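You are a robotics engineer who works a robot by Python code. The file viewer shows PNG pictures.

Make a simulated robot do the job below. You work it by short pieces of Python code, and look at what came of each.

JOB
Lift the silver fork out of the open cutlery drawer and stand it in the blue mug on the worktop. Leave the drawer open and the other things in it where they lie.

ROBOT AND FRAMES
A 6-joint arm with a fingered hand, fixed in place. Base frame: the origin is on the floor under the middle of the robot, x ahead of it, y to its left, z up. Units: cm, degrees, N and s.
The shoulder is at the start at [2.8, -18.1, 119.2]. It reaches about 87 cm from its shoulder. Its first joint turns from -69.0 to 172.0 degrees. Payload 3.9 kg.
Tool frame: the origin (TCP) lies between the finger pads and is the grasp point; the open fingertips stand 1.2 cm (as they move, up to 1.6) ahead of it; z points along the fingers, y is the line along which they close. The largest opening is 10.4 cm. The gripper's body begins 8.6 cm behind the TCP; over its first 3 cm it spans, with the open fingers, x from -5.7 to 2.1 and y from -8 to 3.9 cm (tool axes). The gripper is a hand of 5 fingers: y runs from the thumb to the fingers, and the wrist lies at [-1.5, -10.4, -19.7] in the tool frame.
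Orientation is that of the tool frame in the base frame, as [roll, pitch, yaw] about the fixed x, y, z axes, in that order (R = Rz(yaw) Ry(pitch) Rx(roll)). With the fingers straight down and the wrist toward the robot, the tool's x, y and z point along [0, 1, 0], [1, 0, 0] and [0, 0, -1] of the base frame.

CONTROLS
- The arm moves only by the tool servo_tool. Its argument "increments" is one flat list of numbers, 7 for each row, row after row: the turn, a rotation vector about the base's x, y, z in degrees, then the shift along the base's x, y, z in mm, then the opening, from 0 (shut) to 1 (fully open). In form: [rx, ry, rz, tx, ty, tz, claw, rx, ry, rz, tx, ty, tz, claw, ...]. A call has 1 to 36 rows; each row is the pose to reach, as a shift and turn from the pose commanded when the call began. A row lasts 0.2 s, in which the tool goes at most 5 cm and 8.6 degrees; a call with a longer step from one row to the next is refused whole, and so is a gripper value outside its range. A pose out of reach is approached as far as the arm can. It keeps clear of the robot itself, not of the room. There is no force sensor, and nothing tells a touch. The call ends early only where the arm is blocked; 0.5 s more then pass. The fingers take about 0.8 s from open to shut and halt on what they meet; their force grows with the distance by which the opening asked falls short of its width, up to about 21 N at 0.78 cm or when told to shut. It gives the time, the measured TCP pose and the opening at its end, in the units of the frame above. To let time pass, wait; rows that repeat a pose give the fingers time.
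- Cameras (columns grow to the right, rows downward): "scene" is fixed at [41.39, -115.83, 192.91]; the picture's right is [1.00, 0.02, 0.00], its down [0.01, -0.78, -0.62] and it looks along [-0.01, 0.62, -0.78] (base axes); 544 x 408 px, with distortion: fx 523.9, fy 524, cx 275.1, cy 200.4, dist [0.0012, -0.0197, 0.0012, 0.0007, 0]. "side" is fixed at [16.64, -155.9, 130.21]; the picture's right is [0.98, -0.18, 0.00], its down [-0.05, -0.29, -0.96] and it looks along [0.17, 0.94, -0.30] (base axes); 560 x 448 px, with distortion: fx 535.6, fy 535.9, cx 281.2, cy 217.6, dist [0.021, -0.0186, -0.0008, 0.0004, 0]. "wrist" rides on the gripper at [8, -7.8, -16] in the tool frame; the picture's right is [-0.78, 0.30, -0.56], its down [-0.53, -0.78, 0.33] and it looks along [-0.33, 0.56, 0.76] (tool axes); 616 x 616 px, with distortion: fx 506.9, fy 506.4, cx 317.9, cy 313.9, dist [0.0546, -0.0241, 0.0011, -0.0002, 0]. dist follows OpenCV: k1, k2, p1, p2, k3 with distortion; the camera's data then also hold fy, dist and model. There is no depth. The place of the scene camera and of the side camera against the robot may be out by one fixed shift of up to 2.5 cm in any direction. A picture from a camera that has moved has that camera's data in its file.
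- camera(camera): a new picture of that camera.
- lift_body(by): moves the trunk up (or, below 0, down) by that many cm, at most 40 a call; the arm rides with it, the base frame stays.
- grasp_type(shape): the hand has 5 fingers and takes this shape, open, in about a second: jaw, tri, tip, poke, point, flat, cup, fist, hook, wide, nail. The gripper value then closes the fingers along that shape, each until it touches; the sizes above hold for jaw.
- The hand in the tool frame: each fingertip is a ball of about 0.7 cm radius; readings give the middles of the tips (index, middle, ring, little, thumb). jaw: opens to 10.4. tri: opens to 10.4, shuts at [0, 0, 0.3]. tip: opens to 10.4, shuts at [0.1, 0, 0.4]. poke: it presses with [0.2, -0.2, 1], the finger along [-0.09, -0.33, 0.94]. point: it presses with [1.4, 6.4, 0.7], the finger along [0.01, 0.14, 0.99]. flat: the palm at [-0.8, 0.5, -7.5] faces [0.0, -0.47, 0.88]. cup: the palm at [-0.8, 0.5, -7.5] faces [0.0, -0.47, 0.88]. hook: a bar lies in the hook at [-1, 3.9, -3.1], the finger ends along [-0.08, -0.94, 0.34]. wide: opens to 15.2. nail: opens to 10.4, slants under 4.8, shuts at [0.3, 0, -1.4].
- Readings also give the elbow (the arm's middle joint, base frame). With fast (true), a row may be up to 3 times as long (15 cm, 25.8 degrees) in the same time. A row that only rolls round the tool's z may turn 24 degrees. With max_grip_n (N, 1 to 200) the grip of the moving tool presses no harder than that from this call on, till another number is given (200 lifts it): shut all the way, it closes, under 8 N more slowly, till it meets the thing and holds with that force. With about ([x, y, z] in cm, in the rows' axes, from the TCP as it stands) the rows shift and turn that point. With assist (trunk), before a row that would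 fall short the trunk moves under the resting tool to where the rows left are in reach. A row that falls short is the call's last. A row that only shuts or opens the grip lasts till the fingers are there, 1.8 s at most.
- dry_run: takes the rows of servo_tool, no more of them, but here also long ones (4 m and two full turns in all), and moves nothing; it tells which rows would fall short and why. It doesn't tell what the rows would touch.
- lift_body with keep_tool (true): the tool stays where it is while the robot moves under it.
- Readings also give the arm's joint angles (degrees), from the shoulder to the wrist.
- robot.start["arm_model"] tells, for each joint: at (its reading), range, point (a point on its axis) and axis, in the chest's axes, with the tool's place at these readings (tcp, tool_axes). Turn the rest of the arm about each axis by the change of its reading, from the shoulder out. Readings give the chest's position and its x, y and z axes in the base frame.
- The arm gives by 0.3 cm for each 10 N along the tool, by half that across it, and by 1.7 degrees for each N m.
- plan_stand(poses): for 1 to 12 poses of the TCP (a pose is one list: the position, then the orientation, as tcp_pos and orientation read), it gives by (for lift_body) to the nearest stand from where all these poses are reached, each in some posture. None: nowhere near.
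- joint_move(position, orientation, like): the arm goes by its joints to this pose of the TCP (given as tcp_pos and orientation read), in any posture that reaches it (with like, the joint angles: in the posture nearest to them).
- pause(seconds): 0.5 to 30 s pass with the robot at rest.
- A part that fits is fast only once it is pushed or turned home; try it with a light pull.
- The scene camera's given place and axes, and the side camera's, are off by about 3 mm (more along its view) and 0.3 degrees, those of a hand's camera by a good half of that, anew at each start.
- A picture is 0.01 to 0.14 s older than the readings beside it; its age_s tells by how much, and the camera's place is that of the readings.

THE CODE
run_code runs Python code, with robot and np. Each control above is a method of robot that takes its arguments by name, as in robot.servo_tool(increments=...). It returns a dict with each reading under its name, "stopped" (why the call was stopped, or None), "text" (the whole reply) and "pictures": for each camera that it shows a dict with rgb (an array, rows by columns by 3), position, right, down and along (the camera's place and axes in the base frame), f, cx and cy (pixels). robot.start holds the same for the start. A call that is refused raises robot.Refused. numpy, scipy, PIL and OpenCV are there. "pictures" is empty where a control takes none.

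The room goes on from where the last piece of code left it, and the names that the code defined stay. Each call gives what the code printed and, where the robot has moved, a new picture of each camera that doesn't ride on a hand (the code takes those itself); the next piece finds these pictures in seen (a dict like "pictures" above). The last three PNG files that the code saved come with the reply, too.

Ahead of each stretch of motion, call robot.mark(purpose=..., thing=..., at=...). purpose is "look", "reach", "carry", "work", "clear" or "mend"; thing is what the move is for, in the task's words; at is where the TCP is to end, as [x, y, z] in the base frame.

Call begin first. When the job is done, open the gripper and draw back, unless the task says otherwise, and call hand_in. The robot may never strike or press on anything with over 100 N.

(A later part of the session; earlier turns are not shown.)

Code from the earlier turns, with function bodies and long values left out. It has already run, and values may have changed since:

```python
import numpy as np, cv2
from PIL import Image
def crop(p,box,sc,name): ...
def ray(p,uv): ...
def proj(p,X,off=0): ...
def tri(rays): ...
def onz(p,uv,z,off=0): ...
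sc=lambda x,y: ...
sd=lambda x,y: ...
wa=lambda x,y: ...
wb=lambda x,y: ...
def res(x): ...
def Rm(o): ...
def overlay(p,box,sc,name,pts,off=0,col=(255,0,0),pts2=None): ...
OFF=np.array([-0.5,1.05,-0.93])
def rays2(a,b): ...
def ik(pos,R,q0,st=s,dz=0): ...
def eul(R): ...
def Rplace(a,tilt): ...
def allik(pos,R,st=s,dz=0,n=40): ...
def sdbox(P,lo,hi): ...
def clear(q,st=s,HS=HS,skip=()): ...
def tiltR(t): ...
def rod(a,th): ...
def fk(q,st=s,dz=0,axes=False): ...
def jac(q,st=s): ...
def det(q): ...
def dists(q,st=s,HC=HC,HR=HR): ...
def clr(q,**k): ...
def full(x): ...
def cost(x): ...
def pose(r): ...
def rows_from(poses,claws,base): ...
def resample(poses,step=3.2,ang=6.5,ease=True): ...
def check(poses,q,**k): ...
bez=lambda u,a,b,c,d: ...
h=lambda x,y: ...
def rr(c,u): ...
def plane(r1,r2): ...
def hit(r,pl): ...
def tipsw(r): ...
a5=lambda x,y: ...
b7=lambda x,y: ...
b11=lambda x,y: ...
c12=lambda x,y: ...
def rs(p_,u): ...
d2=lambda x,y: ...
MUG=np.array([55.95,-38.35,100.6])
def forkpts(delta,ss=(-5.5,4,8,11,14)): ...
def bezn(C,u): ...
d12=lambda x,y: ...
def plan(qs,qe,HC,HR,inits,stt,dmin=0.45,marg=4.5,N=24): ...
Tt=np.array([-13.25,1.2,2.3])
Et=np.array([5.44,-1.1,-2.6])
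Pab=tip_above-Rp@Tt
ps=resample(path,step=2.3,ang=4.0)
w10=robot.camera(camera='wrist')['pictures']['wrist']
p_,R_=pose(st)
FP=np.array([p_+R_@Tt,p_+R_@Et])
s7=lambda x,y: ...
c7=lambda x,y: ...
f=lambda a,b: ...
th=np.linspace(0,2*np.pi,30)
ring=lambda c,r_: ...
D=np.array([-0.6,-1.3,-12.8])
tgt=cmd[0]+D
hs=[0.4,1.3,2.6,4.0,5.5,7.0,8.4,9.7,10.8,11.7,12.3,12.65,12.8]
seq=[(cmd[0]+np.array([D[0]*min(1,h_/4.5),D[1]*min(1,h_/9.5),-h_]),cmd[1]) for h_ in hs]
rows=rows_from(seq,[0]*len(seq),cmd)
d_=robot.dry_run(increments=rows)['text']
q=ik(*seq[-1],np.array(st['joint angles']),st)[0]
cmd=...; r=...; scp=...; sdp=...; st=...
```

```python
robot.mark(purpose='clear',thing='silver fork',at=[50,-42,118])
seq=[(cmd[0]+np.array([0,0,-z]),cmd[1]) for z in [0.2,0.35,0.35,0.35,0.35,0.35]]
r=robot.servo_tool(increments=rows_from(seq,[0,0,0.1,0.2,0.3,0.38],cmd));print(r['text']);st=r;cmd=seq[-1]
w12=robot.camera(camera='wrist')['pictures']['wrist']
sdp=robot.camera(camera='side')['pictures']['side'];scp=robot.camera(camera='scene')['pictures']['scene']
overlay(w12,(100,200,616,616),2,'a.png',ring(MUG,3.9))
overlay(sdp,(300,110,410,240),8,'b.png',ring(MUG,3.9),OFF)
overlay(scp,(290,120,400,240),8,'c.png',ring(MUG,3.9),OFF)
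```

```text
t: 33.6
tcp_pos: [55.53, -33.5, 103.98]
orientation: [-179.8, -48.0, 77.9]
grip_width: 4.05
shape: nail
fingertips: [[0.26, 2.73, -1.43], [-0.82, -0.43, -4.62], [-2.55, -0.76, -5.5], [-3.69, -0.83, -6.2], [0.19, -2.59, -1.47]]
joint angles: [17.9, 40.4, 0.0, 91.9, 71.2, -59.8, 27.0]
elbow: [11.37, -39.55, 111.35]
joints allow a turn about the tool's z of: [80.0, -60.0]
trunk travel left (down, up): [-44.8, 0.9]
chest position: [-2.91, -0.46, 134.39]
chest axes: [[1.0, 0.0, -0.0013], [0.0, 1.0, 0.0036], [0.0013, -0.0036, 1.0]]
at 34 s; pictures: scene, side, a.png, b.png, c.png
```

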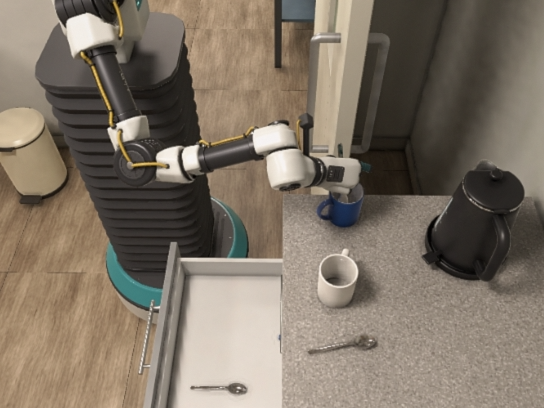

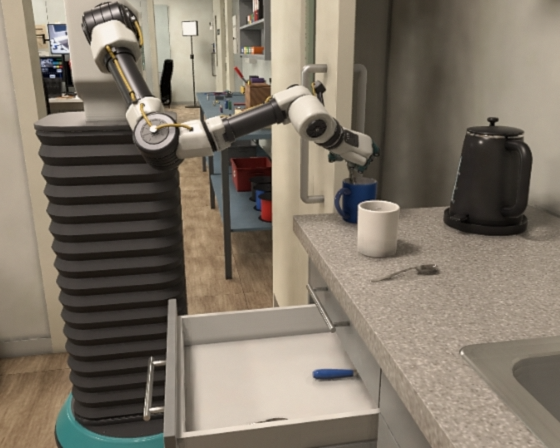

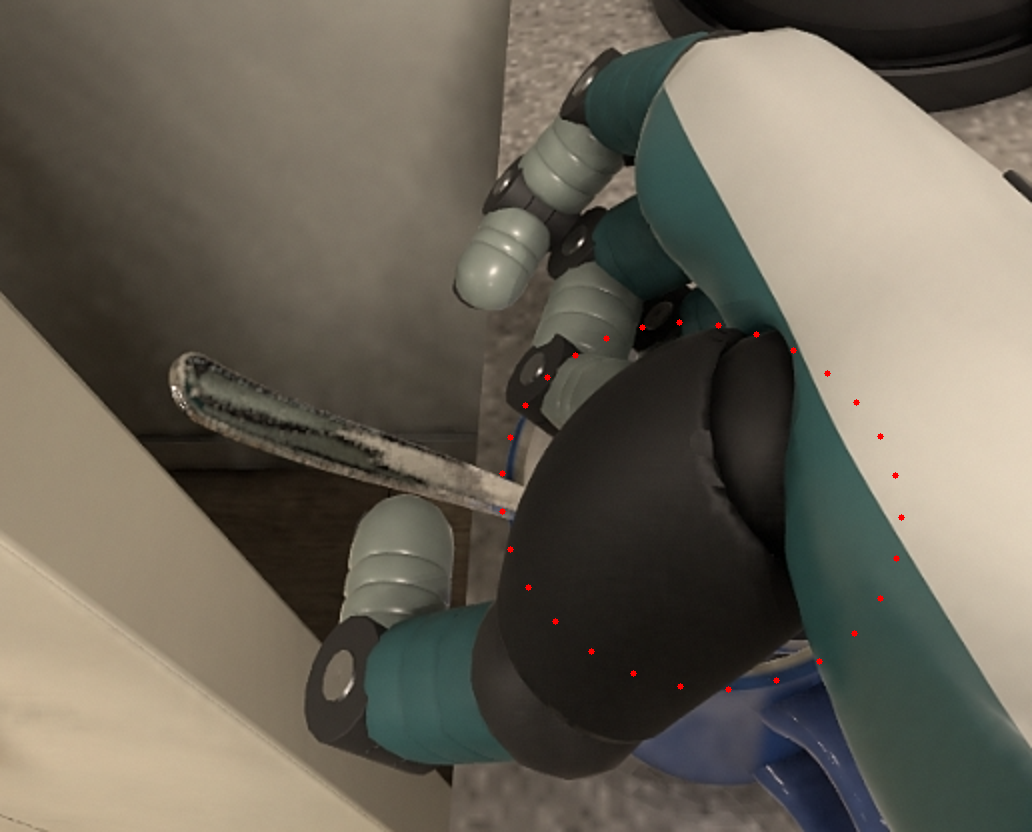

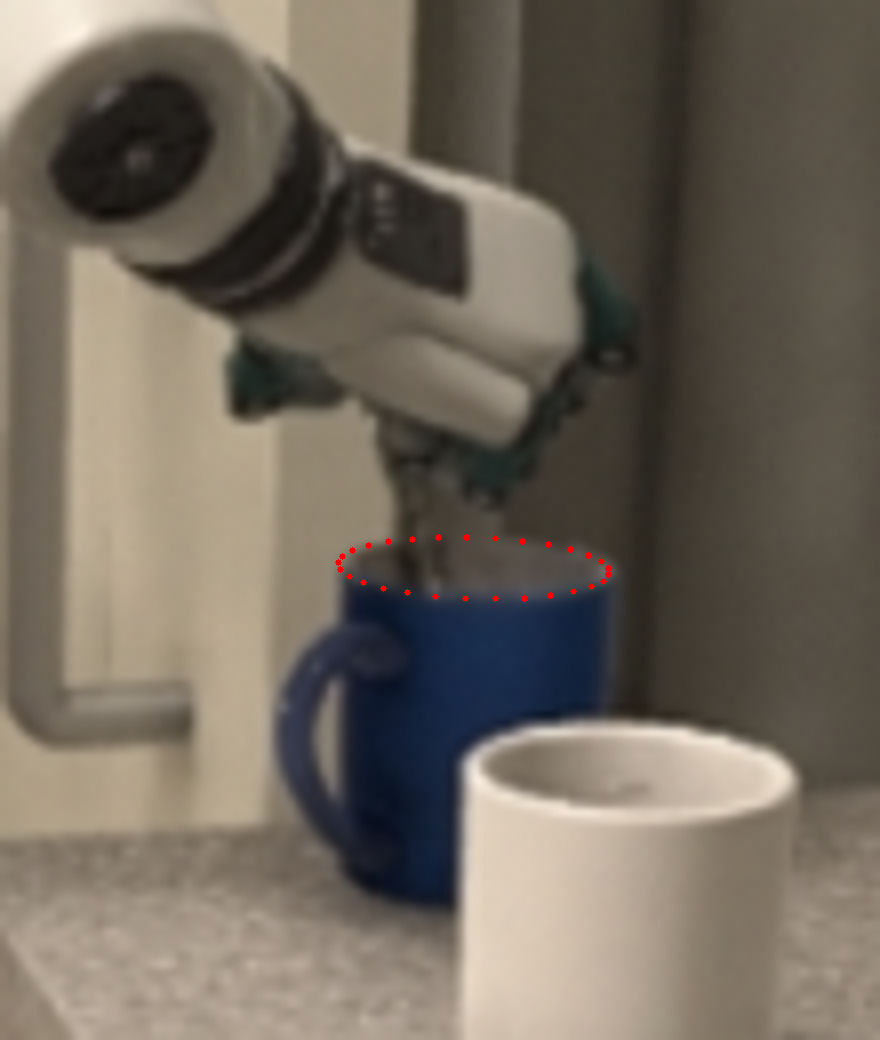

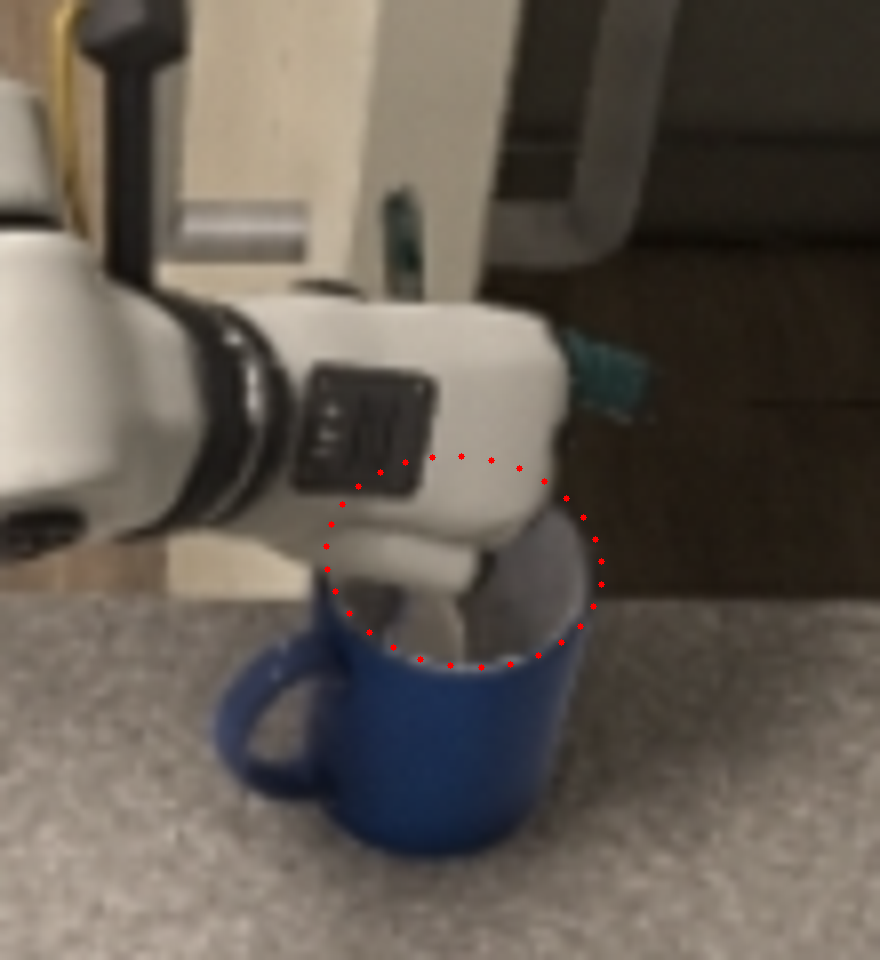

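```python
zb=-cmd[1][:,2]
C_=[cmd[0],cmd[0]+zb*7,cmd[0]+zb*12+[-1,0,2],np.array([51,-43,119.])]
path=[(bezn(C_,u),cmd[1]) for u in np.linspace(0,1,30)]
ps=resample(path,step=2.4)
q=np.array(st['joint angles'])
for p_,R_ in ps:
    q,e=ik(p_,R_,q,st);print(p_,q.round(0),round(det(q),2),clr(q,st=st))
cl=np.interp(np.arange(len(ps)),[0,2,len(ps)-2],[0.38,0.38,1.0])
rows=rows_from(ps,cl,cmd)
d_=robot.dry_run(increments=rows)['text'];print(d_)
if 'every row is in reach' in d_:
    robot.mark(purpose='clear',thing='silver fork',at=[51,-43,119])
    r=robot.servo_tool(increments=rows);print(r['text']);st=r;cmd=ps[-1]
    w13=robot.camera(camera='wrist')['pictures']['wrist']
    sdp=robot.camera(camera='side')['pictures']['side'];scp=robot.camera(camera='scene')['pictures']['scene']
    Image.fromarray(w13['rgb']).save('a.png')
    overlay(sdp,(300,110,410,240),8,'b.png',ring(MUG,3.9),OFF)
    overlay(scp,(290,120,400,240),8,'c.png',ring(MUG,3.9),OFF)
```

```text
[ 55.58 -33.98 104.38] [ 18.  42.   0.  91.  73. -59.  26.] -1.42 ('blue', 0.9, 2)
[ 55.28 -35.19 105.58] [ 18.  44.   0.  91.  76. -60.  26.] -1.36 ('blue', 2.0, 1)
[ 54.84 -36.72 107.23] [ 19.  48.   0.  91.  79. -60.  26.] -1.28 ('blue', 3.6, 1)
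[ 54.34 -38.16 108.97] [ 19.  51.   0.  91.  83. -60.  26.] -1.19 ('blue', 5.3, 1)
[ 53.79 -39.47 110.78] [ 19.  55.   0.  91.  86. -60.  26.] -1.1 ('blue', 7.1, 1)
[ 53.19 -40.63 112.67] [ 19.  59.   0.  91.  90. -60.  26.] -1.01 ('blue', 9.0, 1)
[ 52.53 -41.63 114.64] [ 19.  62.   0.  91.  94. -60.  27.] -0.9 ('blue', 11.1, 1)
[ 51.83 -42.42 116.68] [ 18.  66.   0.  92.  97. -59.  27.] -0.8 ('blue', 13.2, 1)
[ 51.27 -42.85 118.25] [ 18.  70.   0.  92. 100. -59.  28.] -0.71 ('kettle', 14.1, 0)
[ 51. -43. 119.] [ 18.  71.   0.  93. 102. -58.  28.] -0.66 ('kettle', 14.5, 0)
every row is in reach
fingertips at the last pose, as now bent (base frame): [[53.4, -44.5, 120.2], [49.8, -46.9, 121.7], [49.1, -48.5, 121.0], [48.8, -49.8, 120.5], [48.1, -43.5, 120.3]]
t: 36.0
tcp_pos: [50.93, -42.92, 118.98]
orientation: [-179.8, -48.0, 77.9]
grip_width: 9.83
shape: nail
fingertips: [[0.03, 5.8, 0.17], [-0.82, -0.43, -4.62], [-2.55, -0.76, -5.5], [-3.69, -0.83, -6.2], [-0.01, -6.05, 0.16]]
joint angles: [17.2, 71.7, 0.0, 94.6, 100.9, -57.7, 29.7]
elbow: [7.02, -49.62, 125.82]
joints allow a turn about the tool's z of: [60.0, -70.0]
trunk travel left (down, up): [-44.8, 0.9]
chest position: [-2.95, -0.58, 134.39]
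chest axes: [[1.0, 0.0, -0.0009], [0.0, 1.0, 0.0043], [0.0009, -0.0043, 1.0]]
at 36 s; pictures: scene, side, a.png, b.png, c.png
```

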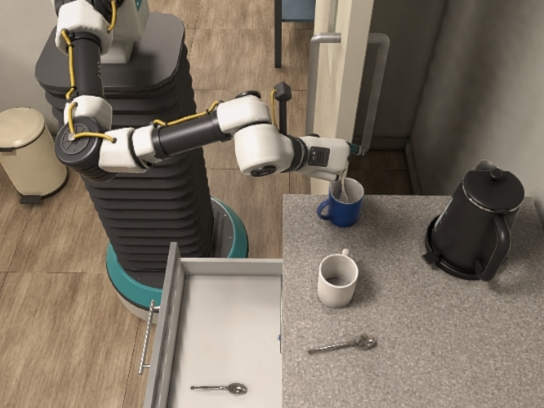

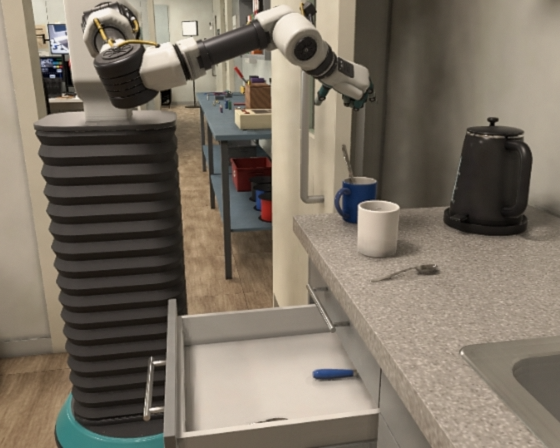

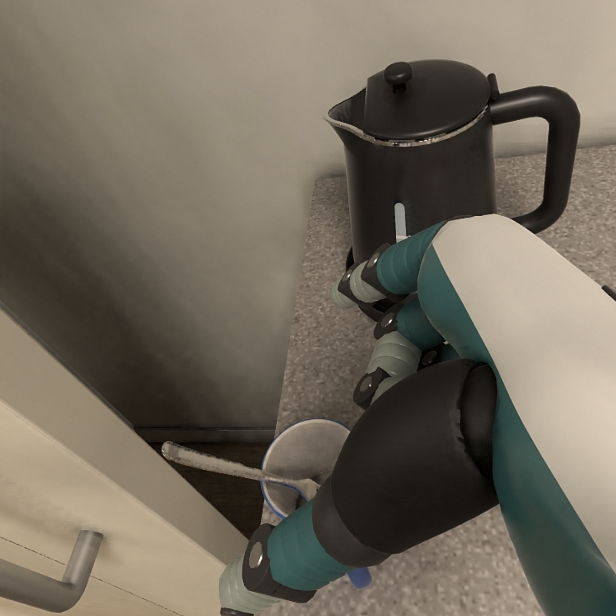

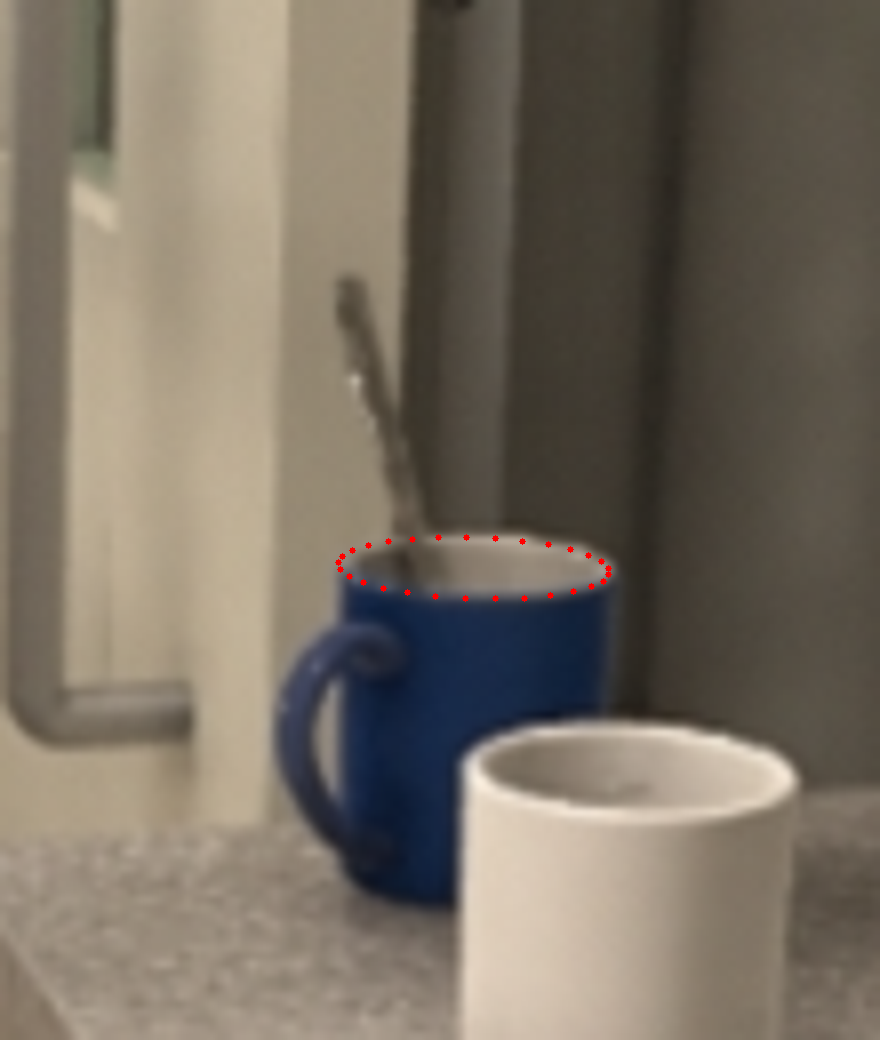

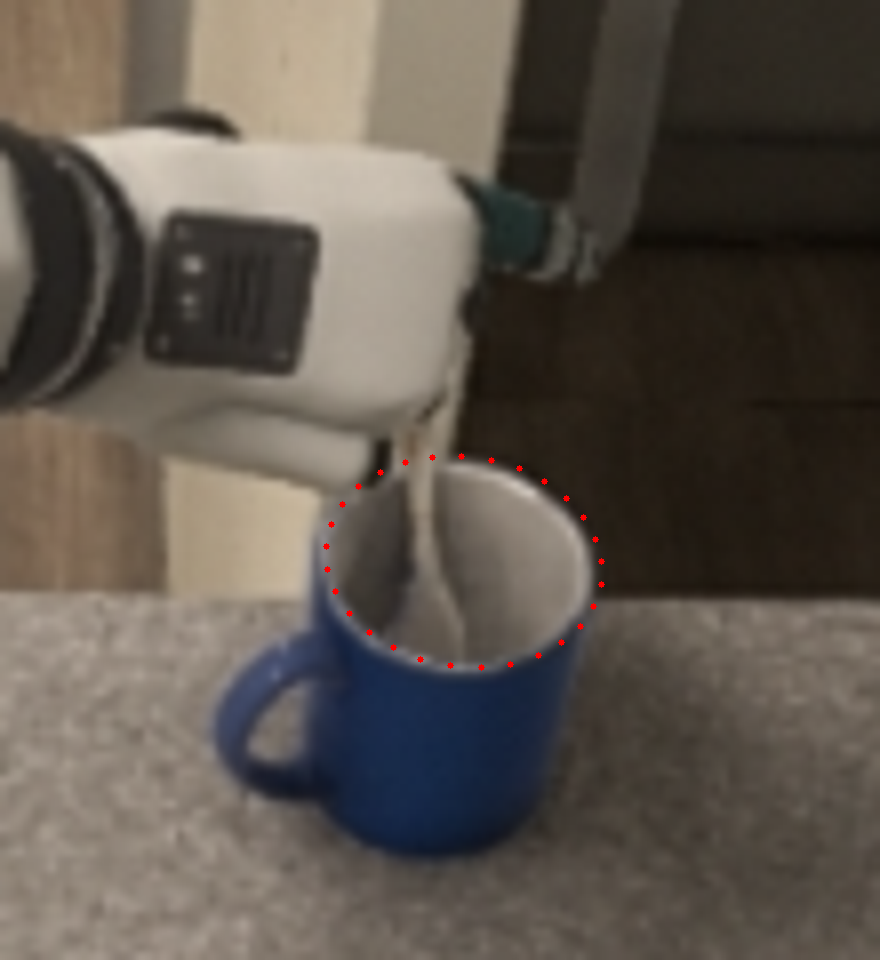

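Request:
hand_in()

```text
Handed in.
```

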